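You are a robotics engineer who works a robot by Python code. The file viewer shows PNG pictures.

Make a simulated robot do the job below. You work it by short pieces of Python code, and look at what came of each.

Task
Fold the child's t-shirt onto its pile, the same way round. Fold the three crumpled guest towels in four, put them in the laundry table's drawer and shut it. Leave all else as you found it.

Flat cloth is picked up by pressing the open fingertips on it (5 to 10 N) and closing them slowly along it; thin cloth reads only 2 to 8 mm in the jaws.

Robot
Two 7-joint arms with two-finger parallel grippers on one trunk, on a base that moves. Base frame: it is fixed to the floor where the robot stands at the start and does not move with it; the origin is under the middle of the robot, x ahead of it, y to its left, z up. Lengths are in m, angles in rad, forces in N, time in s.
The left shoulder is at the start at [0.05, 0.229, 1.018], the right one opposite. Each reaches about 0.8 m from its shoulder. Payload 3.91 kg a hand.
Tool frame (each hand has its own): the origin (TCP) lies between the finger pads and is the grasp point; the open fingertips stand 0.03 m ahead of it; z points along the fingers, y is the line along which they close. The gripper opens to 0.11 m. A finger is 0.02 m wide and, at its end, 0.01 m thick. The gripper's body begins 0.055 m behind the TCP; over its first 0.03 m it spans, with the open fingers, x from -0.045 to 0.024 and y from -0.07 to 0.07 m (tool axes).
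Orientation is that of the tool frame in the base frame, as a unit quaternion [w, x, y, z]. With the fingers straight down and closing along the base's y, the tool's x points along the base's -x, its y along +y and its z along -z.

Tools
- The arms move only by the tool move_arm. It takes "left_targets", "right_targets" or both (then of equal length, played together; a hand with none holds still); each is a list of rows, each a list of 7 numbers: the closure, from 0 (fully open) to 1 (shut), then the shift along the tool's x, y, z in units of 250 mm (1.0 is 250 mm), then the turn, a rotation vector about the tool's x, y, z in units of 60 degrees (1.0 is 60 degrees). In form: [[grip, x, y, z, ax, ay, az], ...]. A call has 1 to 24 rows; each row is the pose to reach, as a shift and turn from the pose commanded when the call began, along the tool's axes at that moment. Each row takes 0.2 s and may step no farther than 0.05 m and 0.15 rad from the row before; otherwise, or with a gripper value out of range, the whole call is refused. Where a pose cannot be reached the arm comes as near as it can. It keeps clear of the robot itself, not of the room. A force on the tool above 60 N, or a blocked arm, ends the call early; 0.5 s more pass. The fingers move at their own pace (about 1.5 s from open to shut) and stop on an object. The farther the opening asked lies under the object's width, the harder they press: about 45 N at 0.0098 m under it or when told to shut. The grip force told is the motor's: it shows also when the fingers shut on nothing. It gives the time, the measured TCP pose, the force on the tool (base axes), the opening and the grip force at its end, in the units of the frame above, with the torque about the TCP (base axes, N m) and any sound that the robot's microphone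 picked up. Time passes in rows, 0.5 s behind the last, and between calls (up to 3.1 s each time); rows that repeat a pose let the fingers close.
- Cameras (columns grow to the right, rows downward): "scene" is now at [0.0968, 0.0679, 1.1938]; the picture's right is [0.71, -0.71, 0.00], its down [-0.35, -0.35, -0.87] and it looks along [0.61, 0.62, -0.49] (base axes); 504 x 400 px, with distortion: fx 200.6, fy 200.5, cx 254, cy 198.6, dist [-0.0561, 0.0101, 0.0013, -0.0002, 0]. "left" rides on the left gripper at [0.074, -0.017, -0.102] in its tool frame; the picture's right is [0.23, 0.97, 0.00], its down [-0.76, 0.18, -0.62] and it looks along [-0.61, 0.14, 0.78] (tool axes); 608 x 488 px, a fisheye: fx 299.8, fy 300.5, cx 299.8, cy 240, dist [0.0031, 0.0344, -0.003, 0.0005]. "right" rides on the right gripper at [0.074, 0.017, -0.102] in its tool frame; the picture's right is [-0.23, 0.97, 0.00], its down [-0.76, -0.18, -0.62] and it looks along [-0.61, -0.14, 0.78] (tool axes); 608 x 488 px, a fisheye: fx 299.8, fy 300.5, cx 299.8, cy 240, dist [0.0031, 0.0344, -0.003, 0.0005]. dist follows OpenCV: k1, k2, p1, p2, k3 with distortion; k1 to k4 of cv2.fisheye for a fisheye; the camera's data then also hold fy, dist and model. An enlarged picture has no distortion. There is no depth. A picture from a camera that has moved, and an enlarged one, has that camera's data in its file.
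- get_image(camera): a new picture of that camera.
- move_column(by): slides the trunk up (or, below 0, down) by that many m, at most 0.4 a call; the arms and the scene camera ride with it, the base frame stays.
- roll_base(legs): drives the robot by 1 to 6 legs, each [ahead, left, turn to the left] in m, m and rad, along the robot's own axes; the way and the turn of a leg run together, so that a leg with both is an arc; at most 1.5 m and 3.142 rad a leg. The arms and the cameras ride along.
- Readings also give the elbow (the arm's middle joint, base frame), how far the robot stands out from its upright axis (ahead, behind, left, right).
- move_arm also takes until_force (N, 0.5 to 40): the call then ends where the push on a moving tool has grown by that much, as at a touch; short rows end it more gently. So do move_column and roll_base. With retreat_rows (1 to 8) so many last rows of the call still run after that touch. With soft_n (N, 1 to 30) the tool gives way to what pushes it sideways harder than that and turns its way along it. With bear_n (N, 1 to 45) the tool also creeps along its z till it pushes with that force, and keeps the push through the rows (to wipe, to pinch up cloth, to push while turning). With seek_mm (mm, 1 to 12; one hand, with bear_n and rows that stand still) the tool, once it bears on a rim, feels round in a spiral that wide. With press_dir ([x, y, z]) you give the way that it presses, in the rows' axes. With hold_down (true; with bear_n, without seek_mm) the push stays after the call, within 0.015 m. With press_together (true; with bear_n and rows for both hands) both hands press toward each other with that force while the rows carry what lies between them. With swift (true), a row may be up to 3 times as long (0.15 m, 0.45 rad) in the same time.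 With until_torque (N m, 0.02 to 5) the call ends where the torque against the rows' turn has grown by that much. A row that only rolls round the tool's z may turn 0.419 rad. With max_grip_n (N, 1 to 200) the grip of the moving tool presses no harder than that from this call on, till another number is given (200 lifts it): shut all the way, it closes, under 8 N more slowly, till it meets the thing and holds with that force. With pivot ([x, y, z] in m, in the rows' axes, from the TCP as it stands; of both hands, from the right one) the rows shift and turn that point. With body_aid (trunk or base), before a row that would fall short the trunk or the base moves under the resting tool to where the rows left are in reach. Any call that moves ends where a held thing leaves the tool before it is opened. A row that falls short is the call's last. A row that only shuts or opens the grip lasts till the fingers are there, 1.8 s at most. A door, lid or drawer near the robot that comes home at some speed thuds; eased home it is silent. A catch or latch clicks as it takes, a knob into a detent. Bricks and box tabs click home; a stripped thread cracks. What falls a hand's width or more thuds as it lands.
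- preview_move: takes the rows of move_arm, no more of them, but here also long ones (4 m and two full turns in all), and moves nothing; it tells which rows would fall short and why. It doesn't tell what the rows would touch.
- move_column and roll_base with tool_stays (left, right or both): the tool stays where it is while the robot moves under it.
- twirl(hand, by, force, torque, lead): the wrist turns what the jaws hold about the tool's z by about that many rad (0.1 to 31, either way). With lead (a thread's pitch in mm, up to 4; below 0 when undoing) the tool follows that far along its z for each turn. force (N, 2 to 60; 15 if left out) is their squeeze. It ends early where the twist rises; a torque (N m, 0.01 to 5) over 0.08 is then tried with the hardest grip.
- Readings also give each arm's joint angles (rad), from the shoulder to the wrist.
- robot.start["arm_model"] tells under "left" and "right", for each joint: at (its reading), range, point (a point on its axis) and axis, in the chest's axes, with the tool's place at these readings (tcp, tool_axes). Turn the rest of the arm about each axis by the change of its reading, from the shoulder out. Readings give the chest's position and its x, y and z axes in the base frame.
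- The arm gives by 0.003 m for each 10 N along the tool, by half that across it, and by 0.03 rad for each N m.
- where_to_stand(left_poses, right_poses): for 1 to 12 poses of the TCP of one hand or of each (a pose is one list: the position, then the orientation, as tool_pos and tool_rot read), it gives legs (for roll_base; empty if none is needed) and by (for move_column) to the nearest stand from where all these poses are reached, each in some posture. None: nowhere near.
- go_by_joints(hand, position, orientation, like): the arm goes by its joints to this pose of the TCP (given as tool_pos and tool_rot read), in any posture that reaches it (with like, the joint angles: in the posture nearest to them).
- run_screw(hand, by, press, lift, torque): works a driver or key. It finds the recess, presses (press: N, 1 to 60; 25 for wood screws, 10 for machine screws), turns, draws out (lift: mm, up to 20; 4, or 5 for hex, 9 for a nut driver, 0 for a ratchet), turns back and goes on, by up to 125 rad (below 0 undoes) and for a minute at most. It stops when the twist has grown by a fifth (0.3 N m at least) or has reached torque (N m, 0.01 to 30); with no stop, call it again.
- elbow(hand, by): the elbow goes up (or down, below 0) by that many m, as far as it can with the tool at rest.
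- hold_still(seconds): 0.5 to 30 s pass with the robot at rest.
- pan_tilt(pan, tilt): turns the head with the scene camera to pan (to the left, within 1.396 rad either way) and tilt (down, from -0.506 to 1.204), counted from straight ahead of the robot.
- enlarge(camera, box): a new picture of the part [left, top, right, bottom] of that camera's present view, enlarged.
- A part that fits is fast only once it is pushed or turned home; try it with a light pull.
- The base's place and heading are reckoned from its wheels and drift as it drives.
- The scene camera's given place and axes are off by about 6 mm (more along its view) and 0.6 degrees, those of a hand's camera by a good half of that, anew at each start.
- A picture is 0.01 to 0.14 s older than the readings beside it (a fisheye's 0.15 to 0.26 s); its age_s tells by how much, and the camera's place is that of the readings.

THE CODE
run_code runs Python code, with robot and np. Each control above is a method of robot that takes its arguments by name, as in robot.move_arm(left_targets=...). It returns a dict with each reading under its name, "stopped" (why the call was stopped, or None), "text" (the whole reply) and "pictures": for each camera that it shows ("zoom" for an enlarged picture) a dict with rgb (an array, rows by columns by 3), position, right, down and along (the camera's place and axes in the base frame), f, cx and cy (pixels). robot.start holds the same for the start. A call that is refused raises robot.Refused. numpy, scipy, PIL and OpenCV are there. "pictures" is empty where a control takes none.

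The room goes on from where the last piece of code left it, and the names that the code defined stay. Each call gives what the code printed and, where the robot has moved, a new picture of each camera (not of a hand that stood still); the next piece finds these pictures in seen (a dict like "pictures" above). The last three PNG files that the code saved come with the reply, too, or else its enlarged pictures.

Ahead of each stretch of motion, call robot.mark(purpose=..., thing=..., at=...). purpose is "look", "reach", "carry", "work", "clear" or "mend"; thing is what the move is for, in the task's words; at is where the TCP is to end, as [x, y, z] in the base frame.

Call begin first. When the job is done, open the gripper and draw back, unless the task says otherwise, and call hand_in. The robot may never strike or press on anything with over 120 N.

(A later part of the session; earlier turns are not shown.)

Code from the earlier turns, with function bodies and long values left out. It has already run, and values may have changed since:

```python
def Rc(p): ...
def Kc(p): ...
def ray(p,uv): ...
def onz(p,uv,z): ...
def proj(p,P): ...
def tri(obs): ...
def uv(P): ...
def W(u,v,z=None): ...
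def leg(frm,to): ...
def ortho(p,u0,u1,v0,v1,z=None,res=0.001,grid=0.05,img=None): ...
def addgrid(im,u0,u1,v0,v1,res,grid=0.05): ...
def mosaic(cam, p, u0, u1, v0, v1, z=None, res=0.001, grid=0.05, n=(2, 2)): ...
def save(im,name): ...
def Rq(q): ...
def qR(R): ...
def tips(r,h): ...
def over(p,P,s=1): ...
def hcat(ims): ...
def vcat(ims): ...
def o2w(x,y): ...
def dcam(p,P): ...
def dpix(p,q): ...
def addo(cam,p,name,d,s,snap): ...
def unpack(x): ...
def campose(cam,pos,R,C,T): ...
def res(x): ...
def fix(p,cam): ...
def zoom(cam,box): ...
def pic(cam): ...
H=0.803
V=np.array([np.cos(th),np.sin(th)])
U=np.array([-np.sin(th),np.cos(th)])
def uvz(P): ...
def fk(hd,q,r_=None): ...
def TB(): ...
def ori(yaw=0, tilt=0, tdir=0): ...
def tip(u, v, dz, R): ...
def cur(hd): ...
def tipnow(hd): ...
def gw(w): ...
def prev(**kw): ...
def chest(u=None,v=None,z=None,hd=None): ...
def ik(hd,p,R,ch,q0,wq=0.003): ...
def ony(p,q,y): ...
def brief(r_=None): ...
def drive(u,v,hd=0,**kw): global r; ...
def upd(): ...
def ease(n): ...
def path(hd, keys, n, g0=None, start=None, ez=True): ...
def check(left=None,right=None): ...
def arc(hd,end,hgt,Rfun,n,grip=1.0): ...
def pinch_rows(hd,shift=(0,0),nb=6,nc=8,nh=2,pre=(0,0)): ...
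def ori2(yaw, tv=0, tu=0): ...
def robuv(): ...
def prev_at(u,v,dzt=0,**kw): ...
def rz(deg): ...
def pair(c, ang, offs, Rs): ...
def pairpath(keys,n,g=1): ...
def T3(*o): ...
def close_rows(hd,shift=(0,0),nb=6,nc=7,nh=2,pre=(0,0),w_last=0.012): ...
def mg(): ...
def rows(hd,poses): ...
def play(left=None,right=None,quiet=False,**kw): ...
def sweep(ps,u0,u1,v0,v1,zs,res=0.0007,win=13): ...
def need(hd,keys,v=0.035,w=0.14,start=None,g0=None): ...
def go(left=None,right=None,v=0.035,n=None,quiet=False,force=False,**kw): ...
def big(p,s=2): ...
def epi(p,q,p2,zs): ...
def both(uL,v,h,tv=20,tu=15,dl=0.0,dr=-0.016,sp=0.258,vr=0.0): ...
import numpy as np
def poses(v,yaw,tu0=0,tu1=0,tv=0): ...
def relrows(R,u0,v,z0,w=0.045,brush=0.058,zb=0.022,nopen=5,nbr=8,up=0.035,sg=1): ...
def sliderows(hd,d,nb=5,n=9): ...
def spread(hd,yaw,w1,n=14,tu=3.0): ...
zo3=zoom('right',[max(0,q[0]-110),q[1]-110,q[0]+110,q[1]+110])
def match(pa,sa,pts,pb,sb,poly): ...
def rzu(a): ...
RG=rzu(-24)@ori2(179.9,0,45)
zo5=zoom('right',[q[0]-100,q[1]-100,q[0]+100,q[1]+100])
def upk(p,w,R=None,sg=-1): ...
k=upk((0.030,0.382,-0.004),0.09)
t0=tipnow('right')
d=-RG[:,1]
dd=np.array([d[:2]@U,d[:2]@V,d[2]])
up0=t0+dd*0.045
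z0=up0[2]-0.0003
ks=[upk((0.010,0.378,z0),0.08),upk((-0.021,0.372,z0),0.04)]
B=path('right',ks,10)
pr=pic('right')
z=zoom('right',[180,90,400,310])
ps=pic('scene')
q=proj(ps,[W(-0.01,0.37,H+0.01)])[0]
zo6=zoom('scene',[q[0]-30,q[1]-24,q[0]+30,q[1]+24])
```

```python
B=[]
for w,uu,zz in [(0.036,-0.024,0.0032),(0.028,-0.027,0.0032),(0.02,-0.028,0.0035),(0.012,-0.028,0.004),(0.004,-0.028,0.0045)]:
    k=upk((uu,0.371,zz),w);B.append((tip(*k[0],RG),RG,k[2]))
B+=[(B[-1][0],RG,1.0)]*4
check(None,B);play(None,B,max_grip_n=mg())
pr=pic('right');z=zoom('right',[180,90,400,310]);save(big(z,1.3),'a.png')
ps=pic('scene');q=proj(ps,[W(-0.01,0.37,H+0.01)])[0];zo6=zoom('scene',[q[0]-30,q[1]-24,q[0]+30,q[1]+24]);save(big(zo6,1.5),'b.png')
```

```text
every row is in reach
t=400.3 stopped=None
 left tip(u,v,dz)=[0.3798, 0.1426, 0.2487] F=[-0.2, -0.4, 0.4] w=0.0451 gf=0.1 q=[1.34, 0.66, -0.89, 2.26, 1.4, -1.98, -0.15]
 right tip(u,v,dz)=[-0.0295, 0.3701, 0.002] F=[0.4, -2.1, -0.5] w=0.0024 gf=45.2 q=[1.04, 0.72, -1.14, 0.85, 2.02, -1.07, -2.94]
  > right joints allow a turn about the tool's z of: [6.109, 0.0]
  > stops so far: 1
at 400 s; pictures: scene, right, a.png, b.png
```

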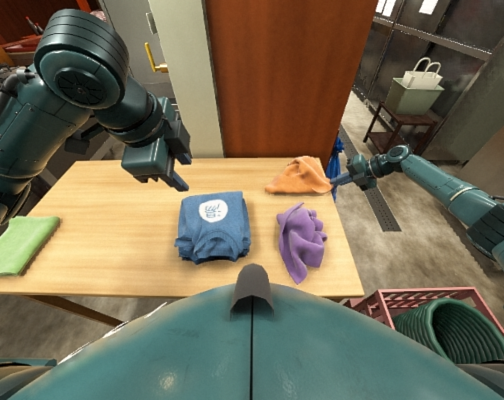

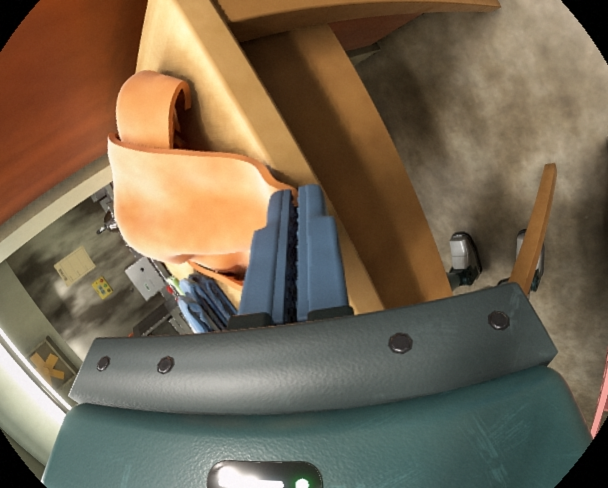

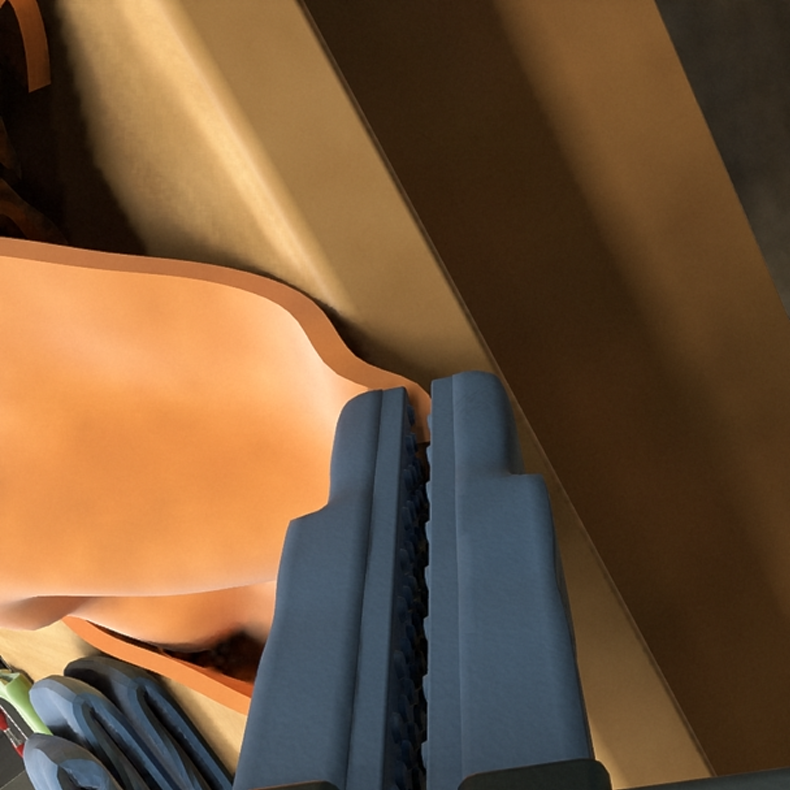

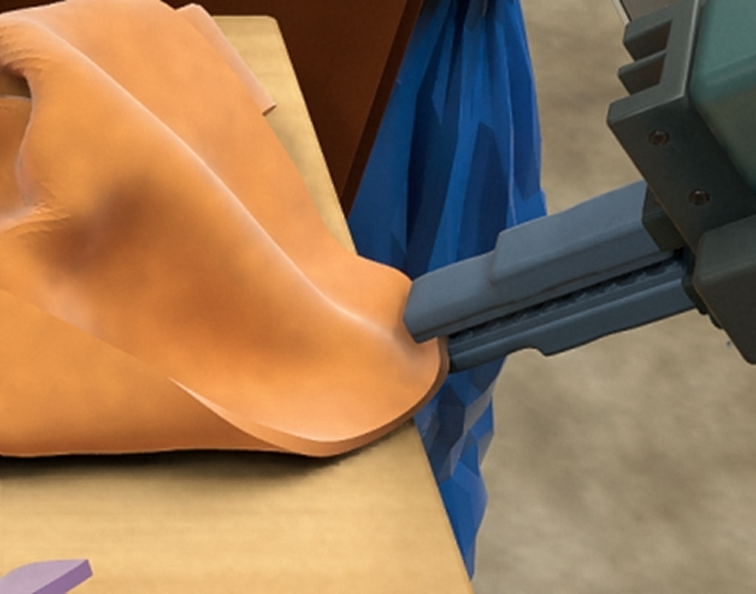

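```python
RA=ori2(90,35,15)
robot.mark(purpose='carry',thing='orange guest towel',at=list(tip(0.13,0.35,0.55,RA)))
ok=go(right=[((-0.015,0.37,0.06),RG,1),((0.06,0.37,0.22),rzu(-15)@ori2(140,12,35),1),((0.13,0.35,0.42),RA,1)],v=0.035)
if ok:
    r=robot.move_column(by=0.13);brief()
ps=pic('scene');pl=pic('left')
q=proj(ps,[W(0.13,0.35,H+0.3)])[0];zo7=zoom('scene',[q[0]-70,q[1]-85,q[0]+70,q[1]+85]);save(big(zo7,2),'a.png')
```

```text
t=404.2 stopped=None
 left tip(u,v,dz)=[0.3798, 0.1426, 0.2485] F=[-0.5, -0.3, 0.4] w=0.0451 gf=0.0 q=[1.35, 0.67, -0.9, 2.26, 1.4, -1.98, -0.14]
 right tip(u,v,dz)=[0.1309, 0.3503, 0.4205] F=[-0.9, -1.1, -0.8] w=0.0024 gf=45.1 q=[1.97, 0.53, -1.36, 1.38, 1.51, -1.46, -0.61]
  > right joints allow a turn about the tool's z of: [3.665, -2.269]
  > stops so far: 1
t=406.4 stopped=None
 left tip(u,v,dz)=[0.3799, 0.1425, 0.3778] F=[-0.3, -0.2, 0.2] w=0.0451 gf=0.2 q=[1.35, 0.67, -0.9, 2.26, 1.4, -1.98, -0.14]
 right tip(u,v,dz)=[0.1306, 0.3509, 0.5484] F=[-0.6, -0.9, -0.7] w=0.0024 gf=44.8 q=[1.98, 0.54, -1.38, 1.38, 1.52, -1.45, -0.61]
  > stops so far: 1
at 407 s; pictures: scene, right, left, a.png
```

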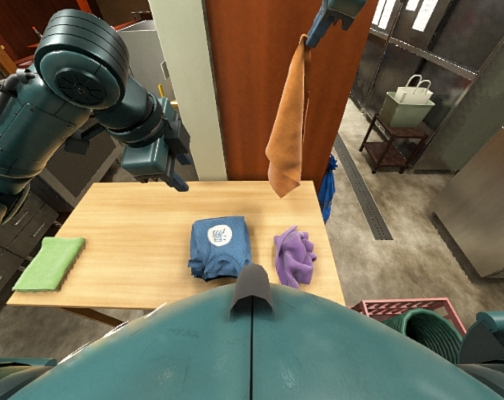

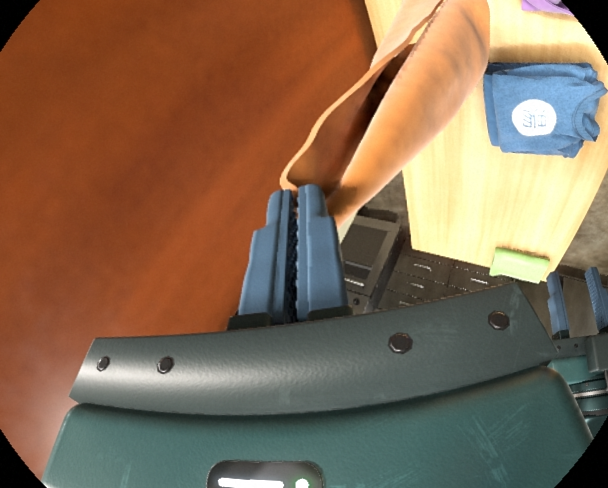

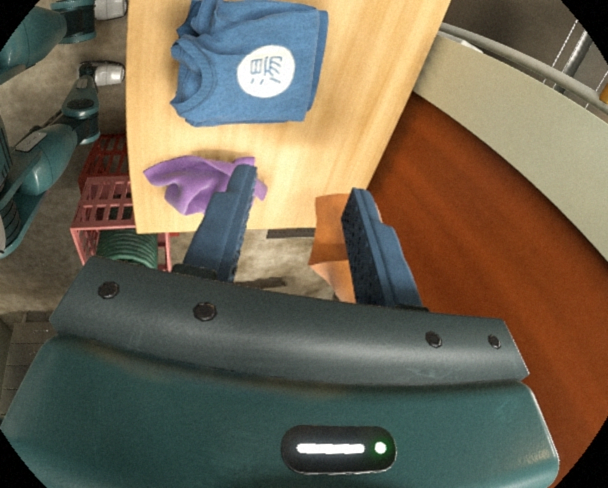

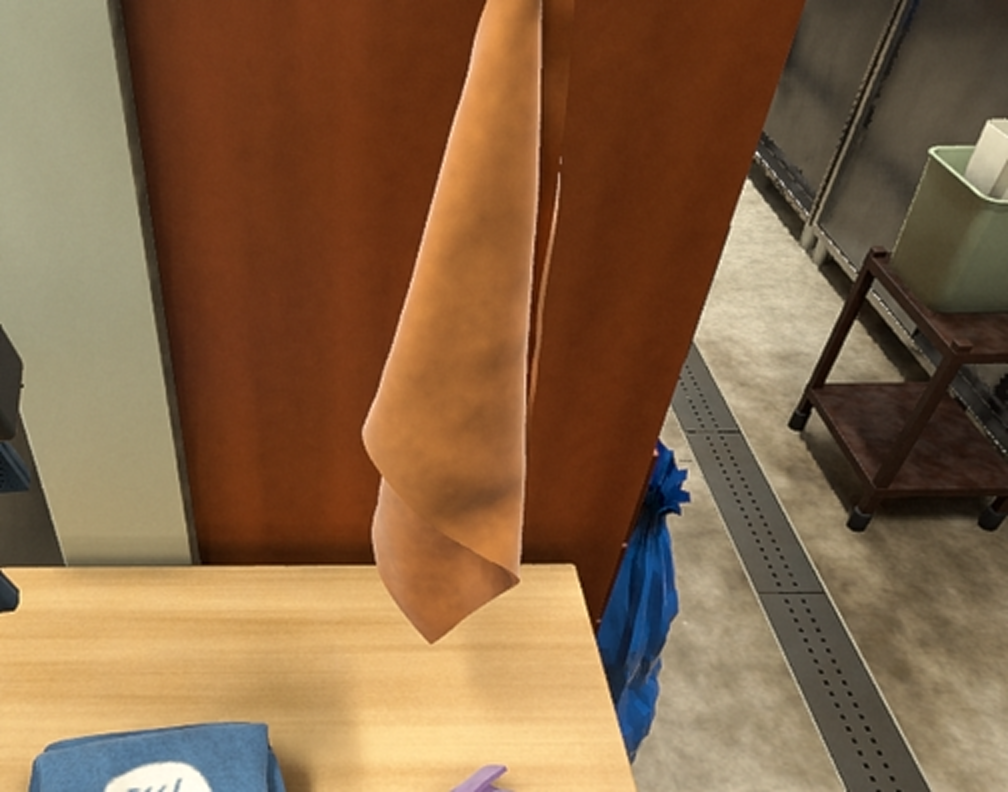

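```python
zl7=zoom('left',[270,175,400,305]);pr=pic('right');zr7=zoom('right',[270,0,500,230])
save(hcat([big(zl7,1.3),big(zr7,1.3)]),'a.png')
q=proj(ps,[W(0.13,0.35,H+0.3)])[0];zo8=zoom('scene',[250,120,320,205]);save(big(zo8,2),'b.png')
zo9=zoom('scene',[275,15,345,85]);save(big(zo9,1.5),'c.png')
```

```text
at 409 s; pictures: a.png, b.png, c.png
```

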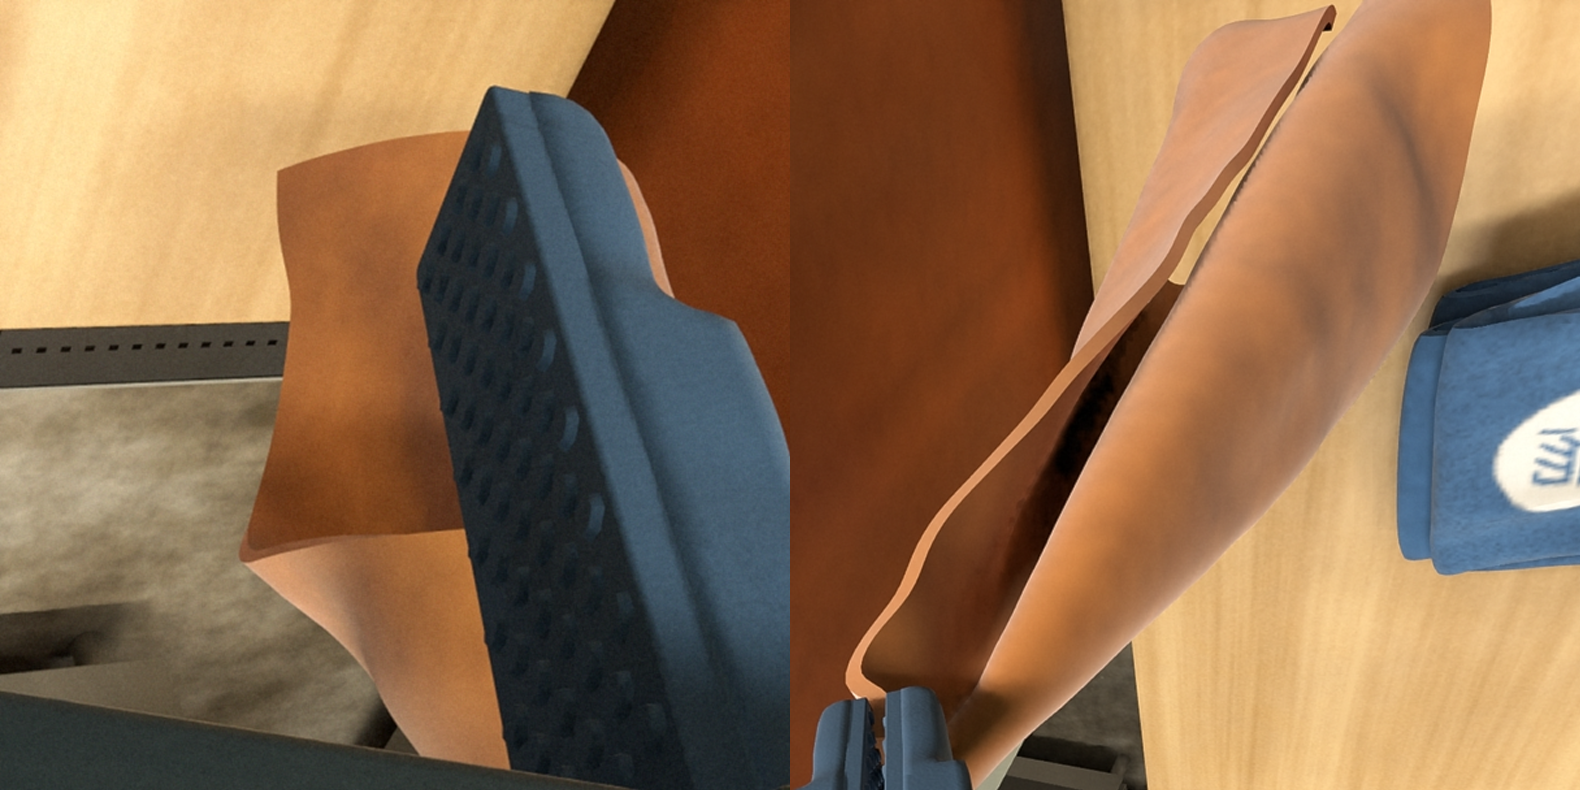

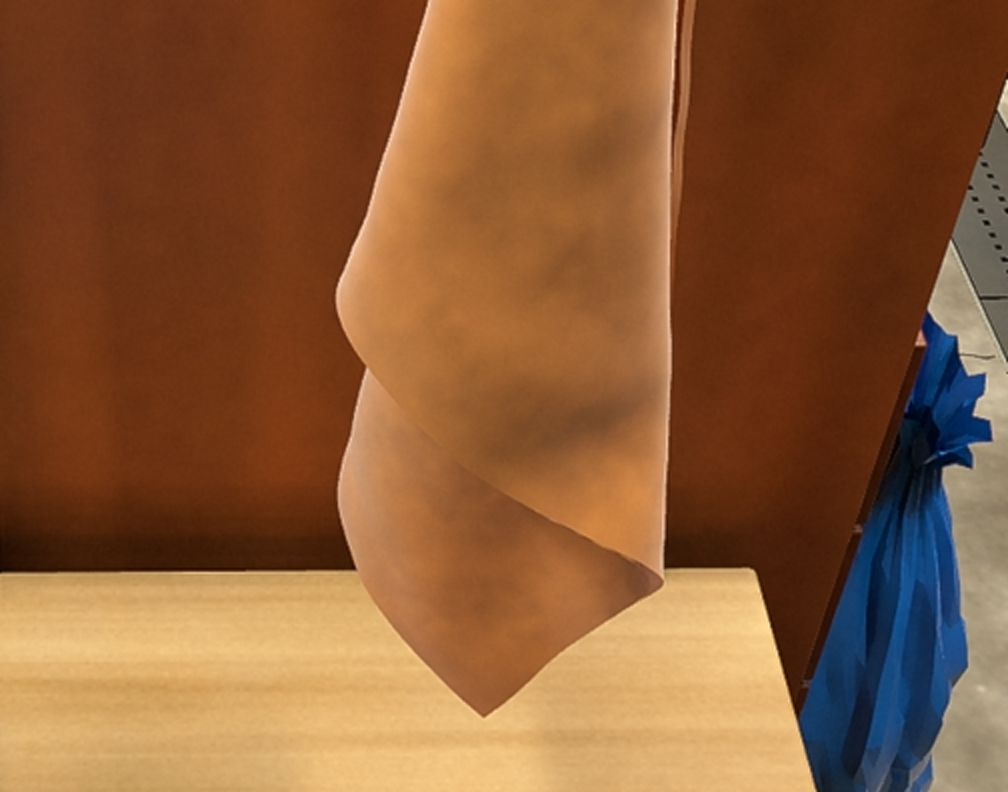

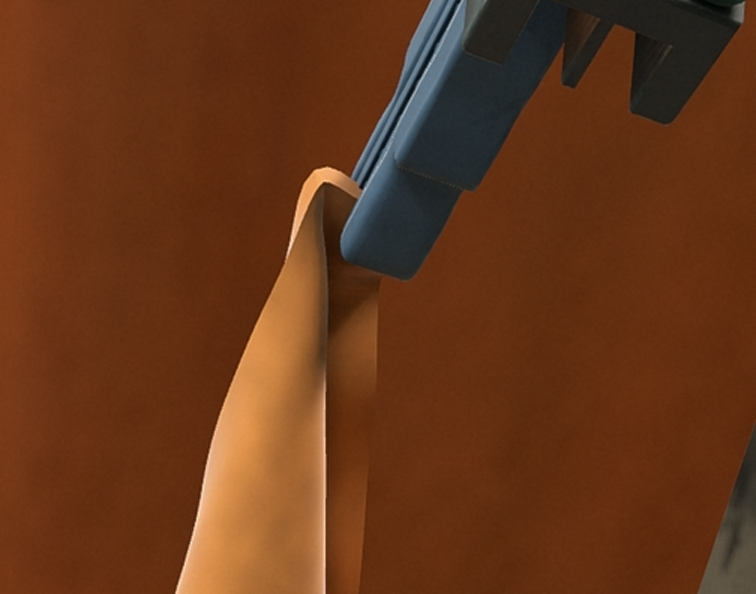

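```python
print(T3((zo8,(484,715),2),(zl7,(277,171),1.3)));print(T3((zo8,(662,583),2),(zl7,(243,557),1.3)))
RB=rzu(20)@ori2(-90,0,-85)
robot.mark(purpose='reach',thing='orange guest towel',at=list(tip(0.2,0.38,0.29,RB)))
go(left=[((0.31,0.33,0.29),RB,gw(0.05))],v=0.04)
ps=pic('scene');pl=pic('left')
q=proj(pl,[W(0.17,0.38,H+0.29)])[0];print(q);zl8=zoom('left',[q[0]-130,max(0,q[1]-130),q[0]+130,q[1]+130]);save(big(zl8,1.5),'a.png')
```

```text
[0.1462 0.3384 0.0954] [0.0005 0.0005]
[0.1462 0.3384 0.0954]
[0.1046 0.2922 0.2145] [0.0025 0.0025]
[0.1046 0.2922 0.2145]
t=412.1 stopped=None
 left tip(u,v,dz)=[0.3098, 0.3304, 0.2908] F=[0.2, -0.2, 0.2] w=0.0483 gf=0.0 q=[0.62, 0.5, -0.52, 1.44, 1.96, -0.88, -1.21]
 right tip(u,v,dz)=[0.1307, 0.3504, 0.5502] F=[-0.3, -1.1, -0.4] w=0.0024 gf=45.5 q=[1.98, 0.54, -1.38, 1.38, 1.52, -1.46, -0.61]
  > left joints allow a turn about the tool's z of: [1.745, -4.712]
  > stops so far: 1
[296.679  126.9029]
at 412 s; pictures: scene, left, a.png
```

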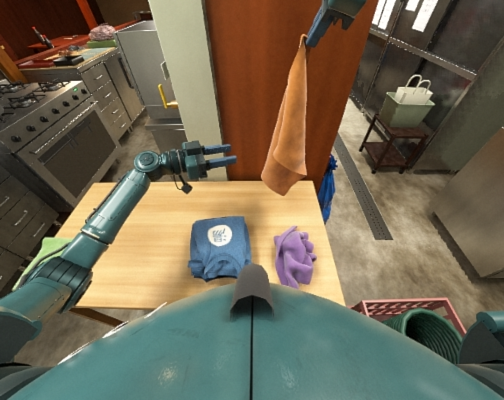

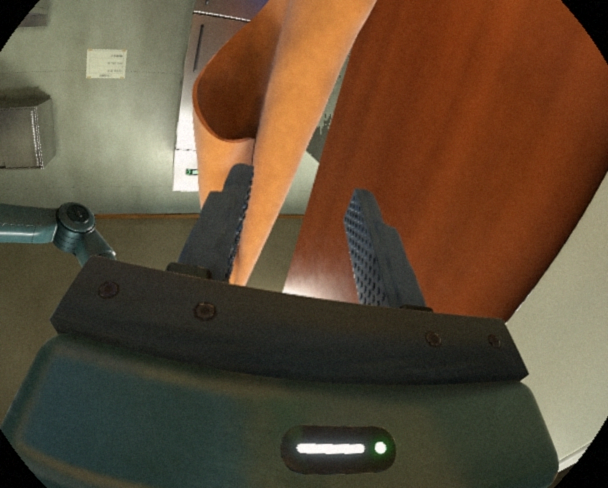

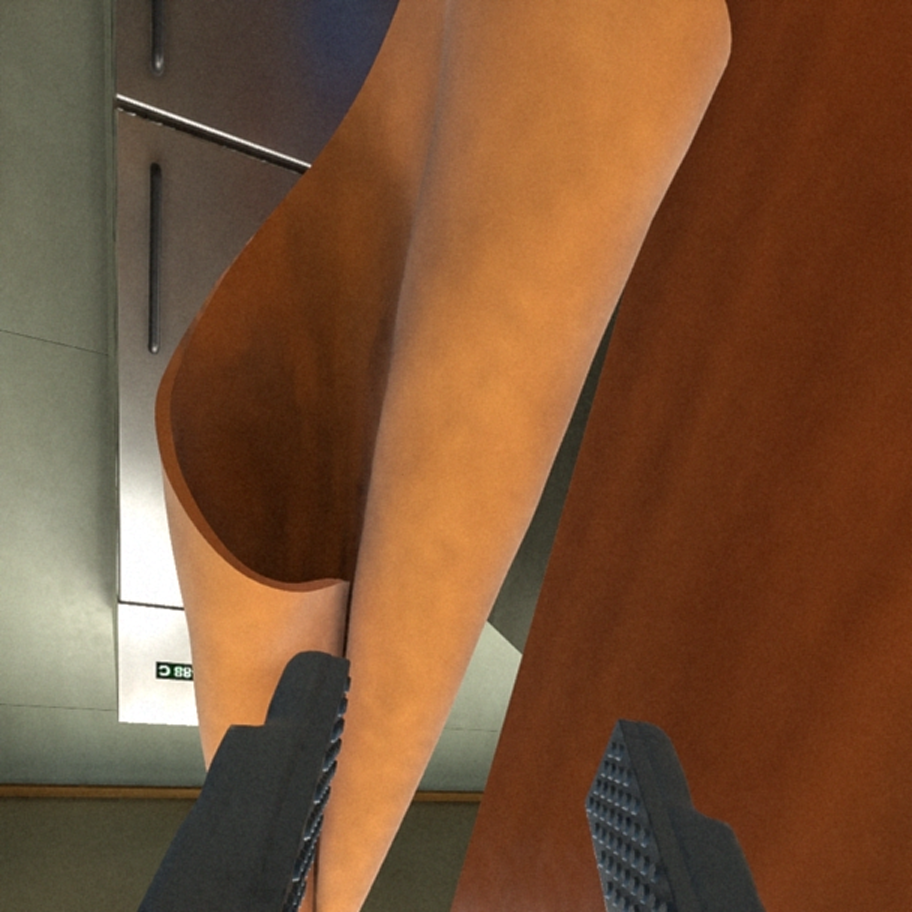

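```python
RA2=rzu(55)@RA
robot.mark(purpose='carry',thing='orange guest towel',at=list(W(0.62,0.2,H+0.6)))
go(right=[((0.14,0.29,0.595),RA2,1)],left=[((0.33,0.27,0.31),RB,gw(0.05))],v=0.02,quiet=True)
drive(0.72,-0.33);brief()
r=robot.hold_still(seconds=2)
ps=pic('scene');pl=pic('left');tA=tipnow('right')
Bp=W(tA[0]+0.02,tA[1]-0.02,H+0.33)
q=proj(ps,[Bp])[0];zs9=zoom('scene',[q[0]-60,q[1]-60,q[0]+60,q[1]+75]);save(big(zs9,2),'a.png')
q=proj(pl,[Bp])[0];print(q);zl9=zoom('left',[q[0]-130,max(0,q[1]-130),q[0]+130,q[1]+130]);save(big(zl9,1.5),'b.png')
```

```text
robot [[ 0.7308 -0.3239]] -0.006366083815389556 None
t=419.4 stopped=None
 left tip(u,v,dz)=[0.8074, 0.1934, 0.3101] F=[-0.3, -0.3, 0.1] w=0.0483 gf=0.0 q=[0.47, 0.67, -0.47, 1.74, 1.98, -0.8, -1.09]
 right tip(u,v,dz)=[0.6175, 0.2134, 0.5953] F=[0.1, -2.2, -0.8] w=0.0024 gf=44.9 q=[1.91, 0.51, -1.1, 1.09, 1.96, -1.7, -1.63]
  > stops so far: 1
[236.0496 132.3377]
at 422 s; pictures: scene, right, left, a.png, b.png
```

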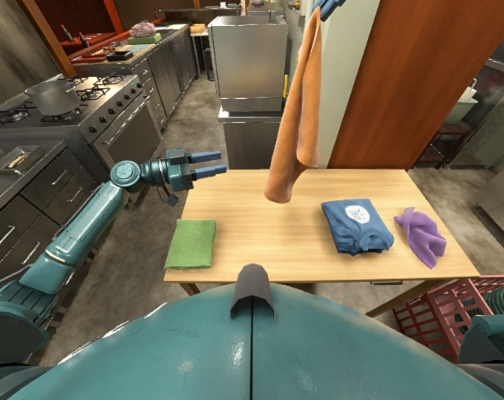

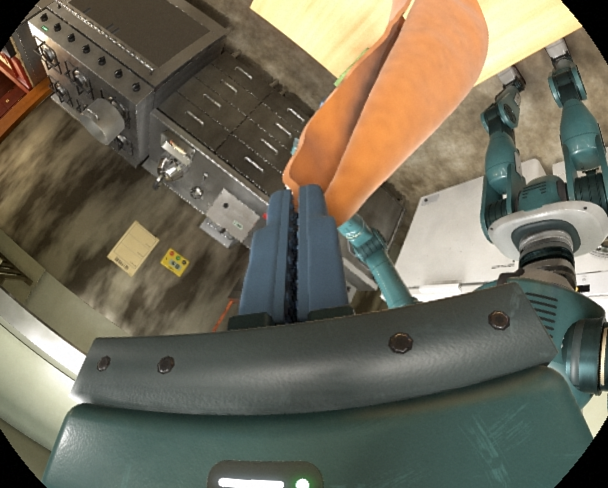

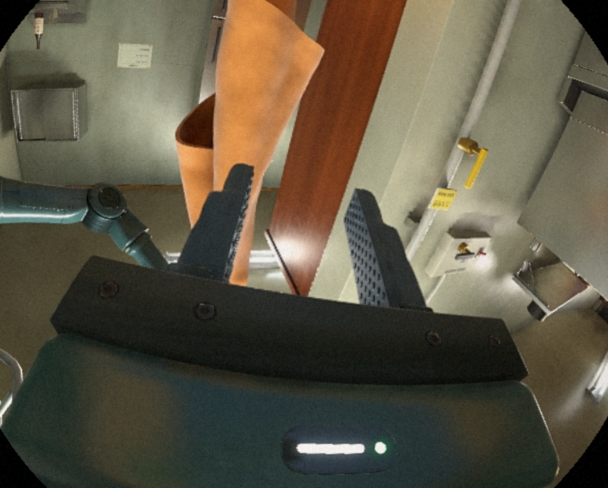

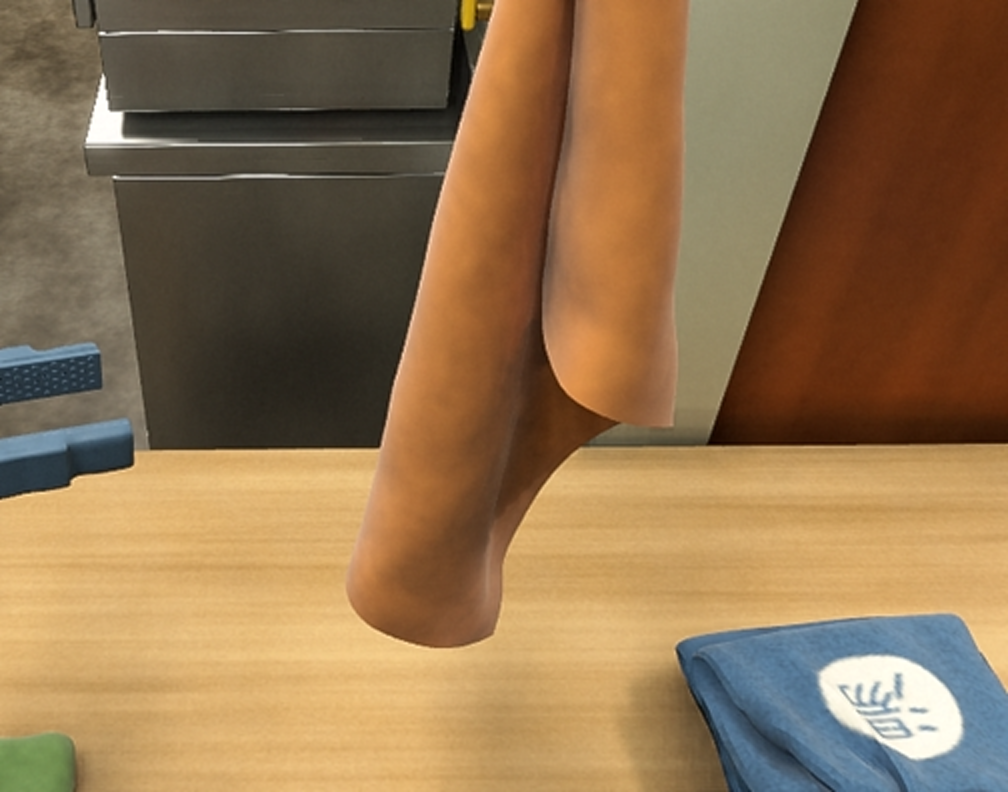

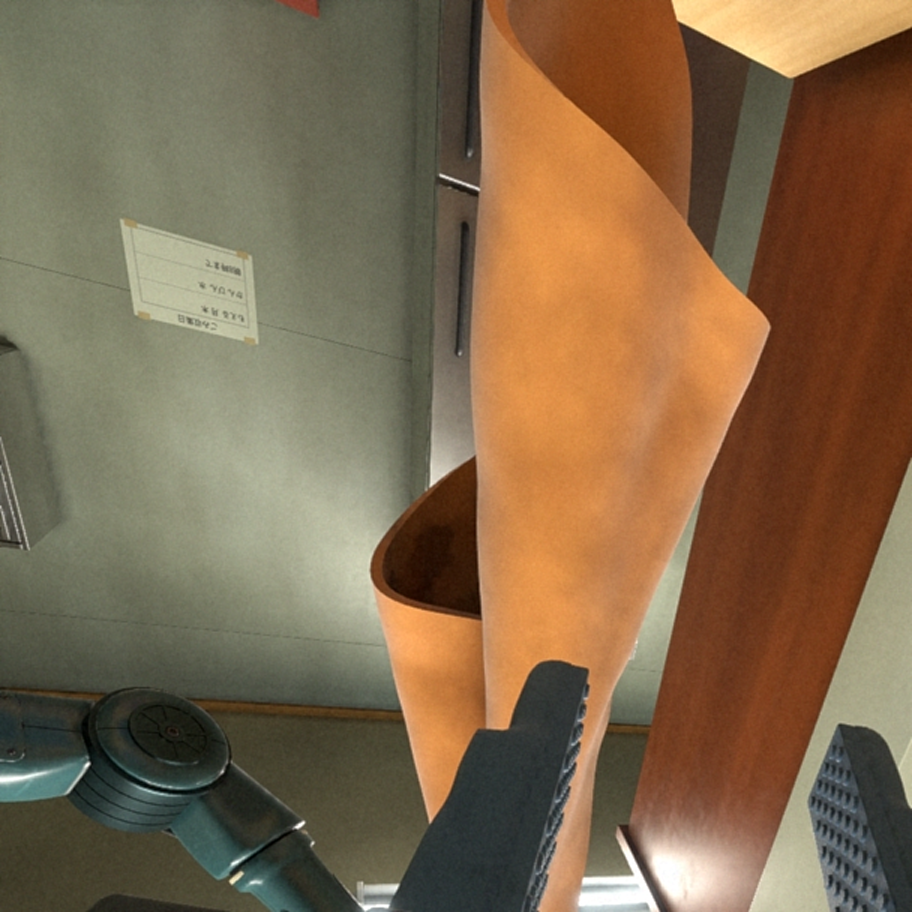

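```python
print('A',tipnow('right'))
X=match(zl9,1.5,[(478,617),(440,610),(400,598),(376,580),(380,548),(410,510),(450,475)],zs9,2,[(545,250),(542,315),(548,360),(570,397),(620,421),(672,427)])
Y=match(zl9,1.5,[(770,325),(700,240),(620,150),(540,75),(490,15)],zs9,2,[(400,370),(350,570),(347,592),(365,622),(400,640),(450,647),(494,636)])
print(uvz(zl9['position'])[0]-[0,0,H],uvz(zs9['position'])[0]-[0,0,H])
pr=pic('right');zr9=zoom('right',[280,0,520,240]);save(big(zr9,1.5),'a.png')
z=zoom('scene',[280,120,325,175]);save(big(z,2),'b.png')
```

```text
A [0.6173 0.2134 0.5952]
(478, 617) [546. 343.] [0.6234 0.1738 0.3533] [0. 0.]
(440, 610) [552. 366.] [0.6231 0.1592 0.3524] [0.0001 0.0001]
(400, 598) [568. 393.] [0.619  0.1445 0.3506] [0.0001 0.0001]
(376, 580) [599. 411.] [0.6078 0.1361 0.3482] [0.0001 0.0001]
(380, 548) [638. 423.] [0.5907 0.1381 0.3403] [0. 0.]
(410, 510) [672. 427.] [0.5715 0.1504 0.3279] [0. 0.]
(450, 475) [672. 427.] [0.5639 0.1672 0.3132] [0.0007 0.0007]
(770, 325) [379. 453.] [0.6808 0.2454 0.2348] [0.0004 0.0004]
(700, 240) [366. 508.] [0.6891 0.216  0.2227] [0.0007 0.0007]
(620, 150) [352. 563.] [0.6974 0.1885 0.2121] [0.0006 0.0006]
(540, 75) [351. 598.] [0.6985 0.1691 0.2061] [0.0001 0.0001]
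(490, 15) [367. 623.] [0.6905 0.1589 0.1987] [0. 0.]
[0.9271 0.1313 0.2503] [ 0.7282 -0.2154  0.6293]
at 424 s; pictures: a.png, b.png
```

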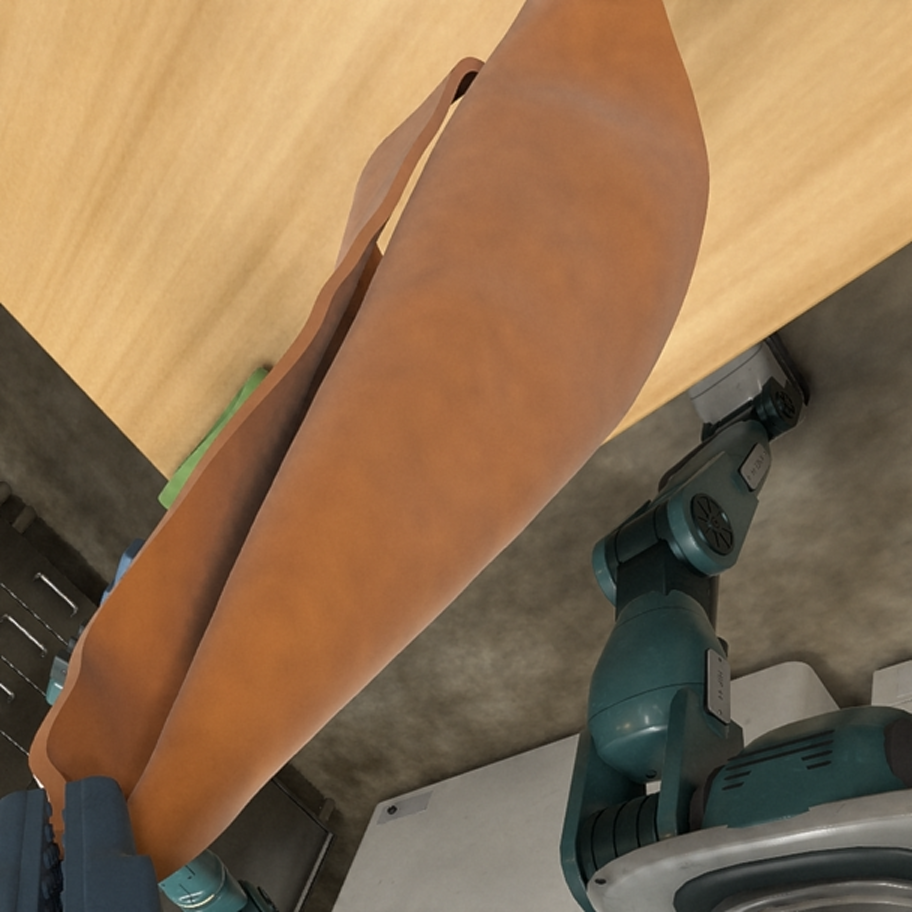

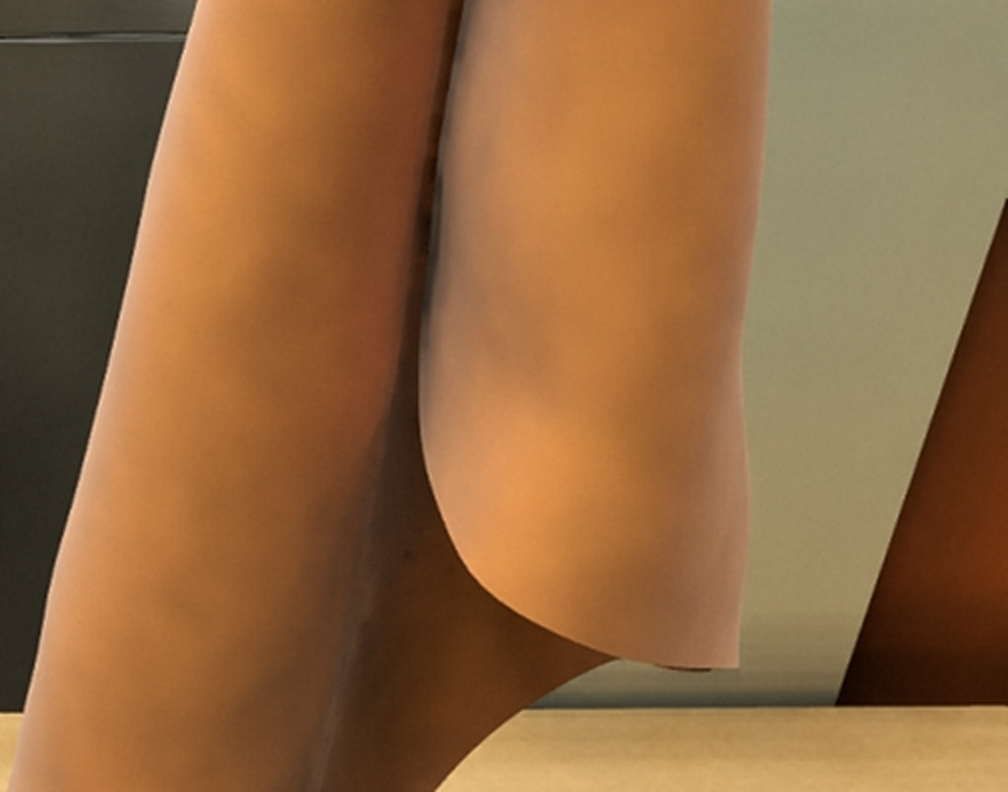

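```python
for phi in (35,50,65):
    Rr=rzu(55+phi)@RA
    for Apos in [(0.66,0.12,0.57),(0.62,0.10,0.55)]:
        B=path('right',[(Apos,Rr,1)],8)
        print(phi,Apos,robot.preview_move(right_targets=rows('right',B))['text'])
for az in (0,-20,-35):
    Rl=rzu(az)@ori2(-90,0,-90)
    print(az,robot.preview_move(left_targets=rows('left',[(tip(0.78,0.12,0.22,Rl),Rl,0.6),(tip(0.70,0.08,0.21,Rl),Rl,0.6)]))['text'])
```

```text
35 (0.66, 0.12, 0.57) every row is in reach
35 (0.62, 0.1, 0.55) every row is in reach
50 (0.66, 0.12, 0.57) every row is in reach
50 (0.62, 0.1, 0.55) every row is in reach
65 (0.66, 0.12, 0.57) every row is in reach
65 (0.62, 0.1, 0.55) every row is in reach
0 every row is in reach
-20 every row is in reach
-35 every row is in reach
at 424 s; pictures: scene
```

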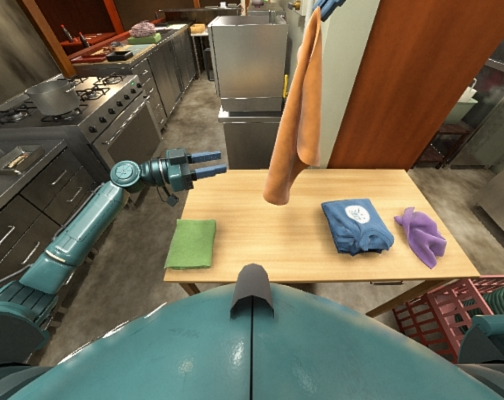

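```python
def tryseq(seq,hd,base=(0.785,-0.225),dz=0):
    ru=robuv();ps_=[(tip(k[0]-(base[0]-ru[0]),k[1]-(base[1]-ru[1]),k[2]-dz,R),R,1.0) for k,R in seq]
    return robot.preview_move(**{hd+'_targets':rows(hd,ps_)})['text']
for yaw in (180,200,220,240):
    seq=[((0.615,0.25,0.32),ori2(yaw,20,10)),((0.615,0.45,0.10),ori2(yaw,35,10)),((0.615,0.29,0.02),ori2(yaw,30,10))]
    print(yaw,tryseq(seq,'right'))
print(tryseq([((0.96,0.25,0.32),ori2(-90,20,-15)),((0.96,0.45,0.10),ori2(-90,35,-15)),((0.96,0.29,0.02),ori2(-90,35,-15))],'left'))
```

```text
180 every row is in reach
200 every row is in reach
220 every row is in reach
240 every row is in reach
every row is in reach
at 424 s; pictures: scene
```

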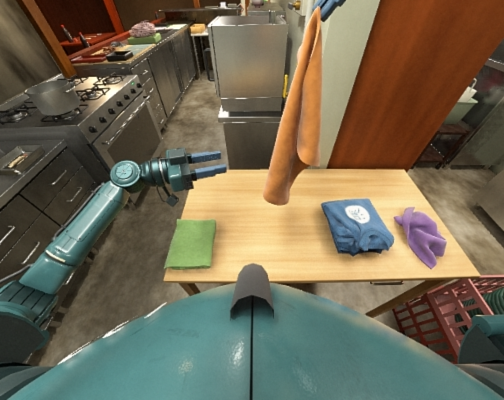

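```python
RA3=rzu(115)@RA;RB=rzu(-12)@ori2(-90,0,-85)
robot.mark(purpose='reach',thing='orange guest towel',at=list(tip(0.70,0.09,0.23,RB)))
go(right=[((0.64,0.14,0.59),RA3,1)],left=[((0.81,0.13,0.225),RB,gw(0.045))],n=14)
r=robot.hold_still(seconds=2)
ps=pic('scene');pl=pic('left')
Bp=W(0.69,0.10,H+0.24)
q=proj(ps,[Bp])[0];zs9=zoom('scene',[q[0]-55,q[1]-55,q[0]+55,q[1]+55]);save(big(zs9,2),'a.png')
q=proj(pl,[Bp])[0];print(q);zl9=zoom('left',[q[0]-130,max(0,q[1]-130),q[0]+130,q[1]+130]);save(big(zl9,1.5),'b.png')
```

```text
NOT MOVED part 0 right hand would fall short: row 14 (row 14: joint 5, 6 at its end (1 is at the shoulder); short by 0.002 m and 0.052 rad; no clear posture reaches the last pose from here; it does with the base 0.1 m ahead and 0.0 to the left; it does with the tool turned by [0.209, 0.017, -0.157] rad about the base axes; with body_aid the robot looks for a place from which the rows are in reach)
[141.2697  26.0213]
at 426 s; pictures: scene, a.png, b.png
```

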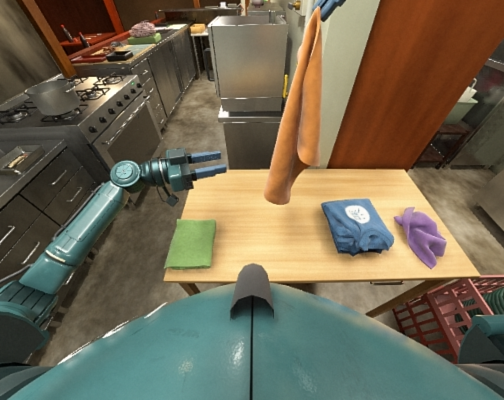

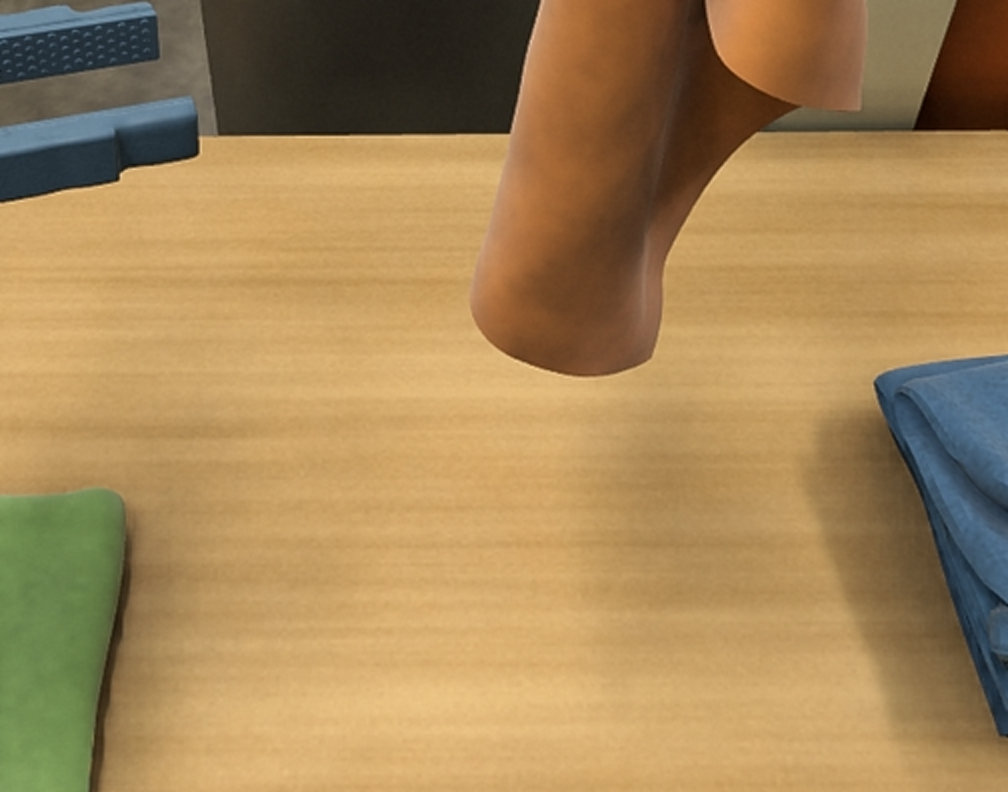

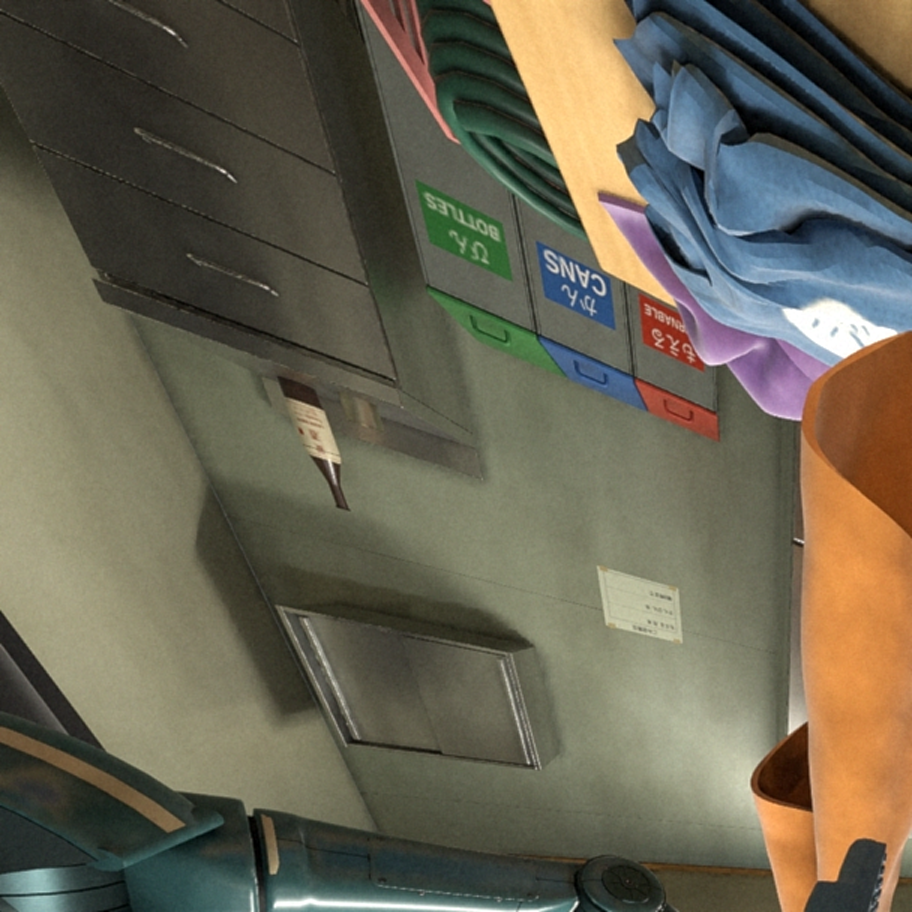

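```python
ok=go(right=[((0.66,0.115,0.568),RA3,1)],left=[((0.83,0.105,0.205),RB,gw(0.045))],n=14)
if ok:
    r=robot.hold_still(seconds=2)
    ps=pic('scene');pl=pic('left')
    Bp=W(0.71,0.08,H+0.22)
    q=proj(ps,[Bp])[0];zs9=zoom('scene',[q[0]-55,q[1]-55,q[0]+55,q[1]+55]);save(big(zs9,2),'a.png')
    q=proj(pl,[Bp])[0];print(q);zl9=zoom('left',[q[0]-130,max(0,q[1]-130),q[0]+130,q[1]+130]);save(big(zl9,1.5),'b.png')
```

```text
t=429.6 stopped=None
 left tip(u,v,dz)=[0.8296, 0.1055, 0.2058] F=[-0.2, -0.2, 0.0] w=0.0451 gf=0.1 q=[0.46, 0.58, -0.52, 1.35, 2.19, -1.48, -1.59]
 right tip(u,v,dz)=[0.6601, 0.115, 0.5679] F=[0.6, -1.4, -0.8] w=0.0024 gf=44.8 q=[1.98, 0.34, -1.37, 0.96, 2.46, -2.01, -2.46]
  > left joints allow a turn about the tool's z of: [1.571, -4.887]
  > right joints allow a turn about the tool's z of: [5.585, -0.524]
  > stops so far: 1
[293.8151 149.7875]
at 432 s; pictures: scene, right, left, a.png, b.png
```

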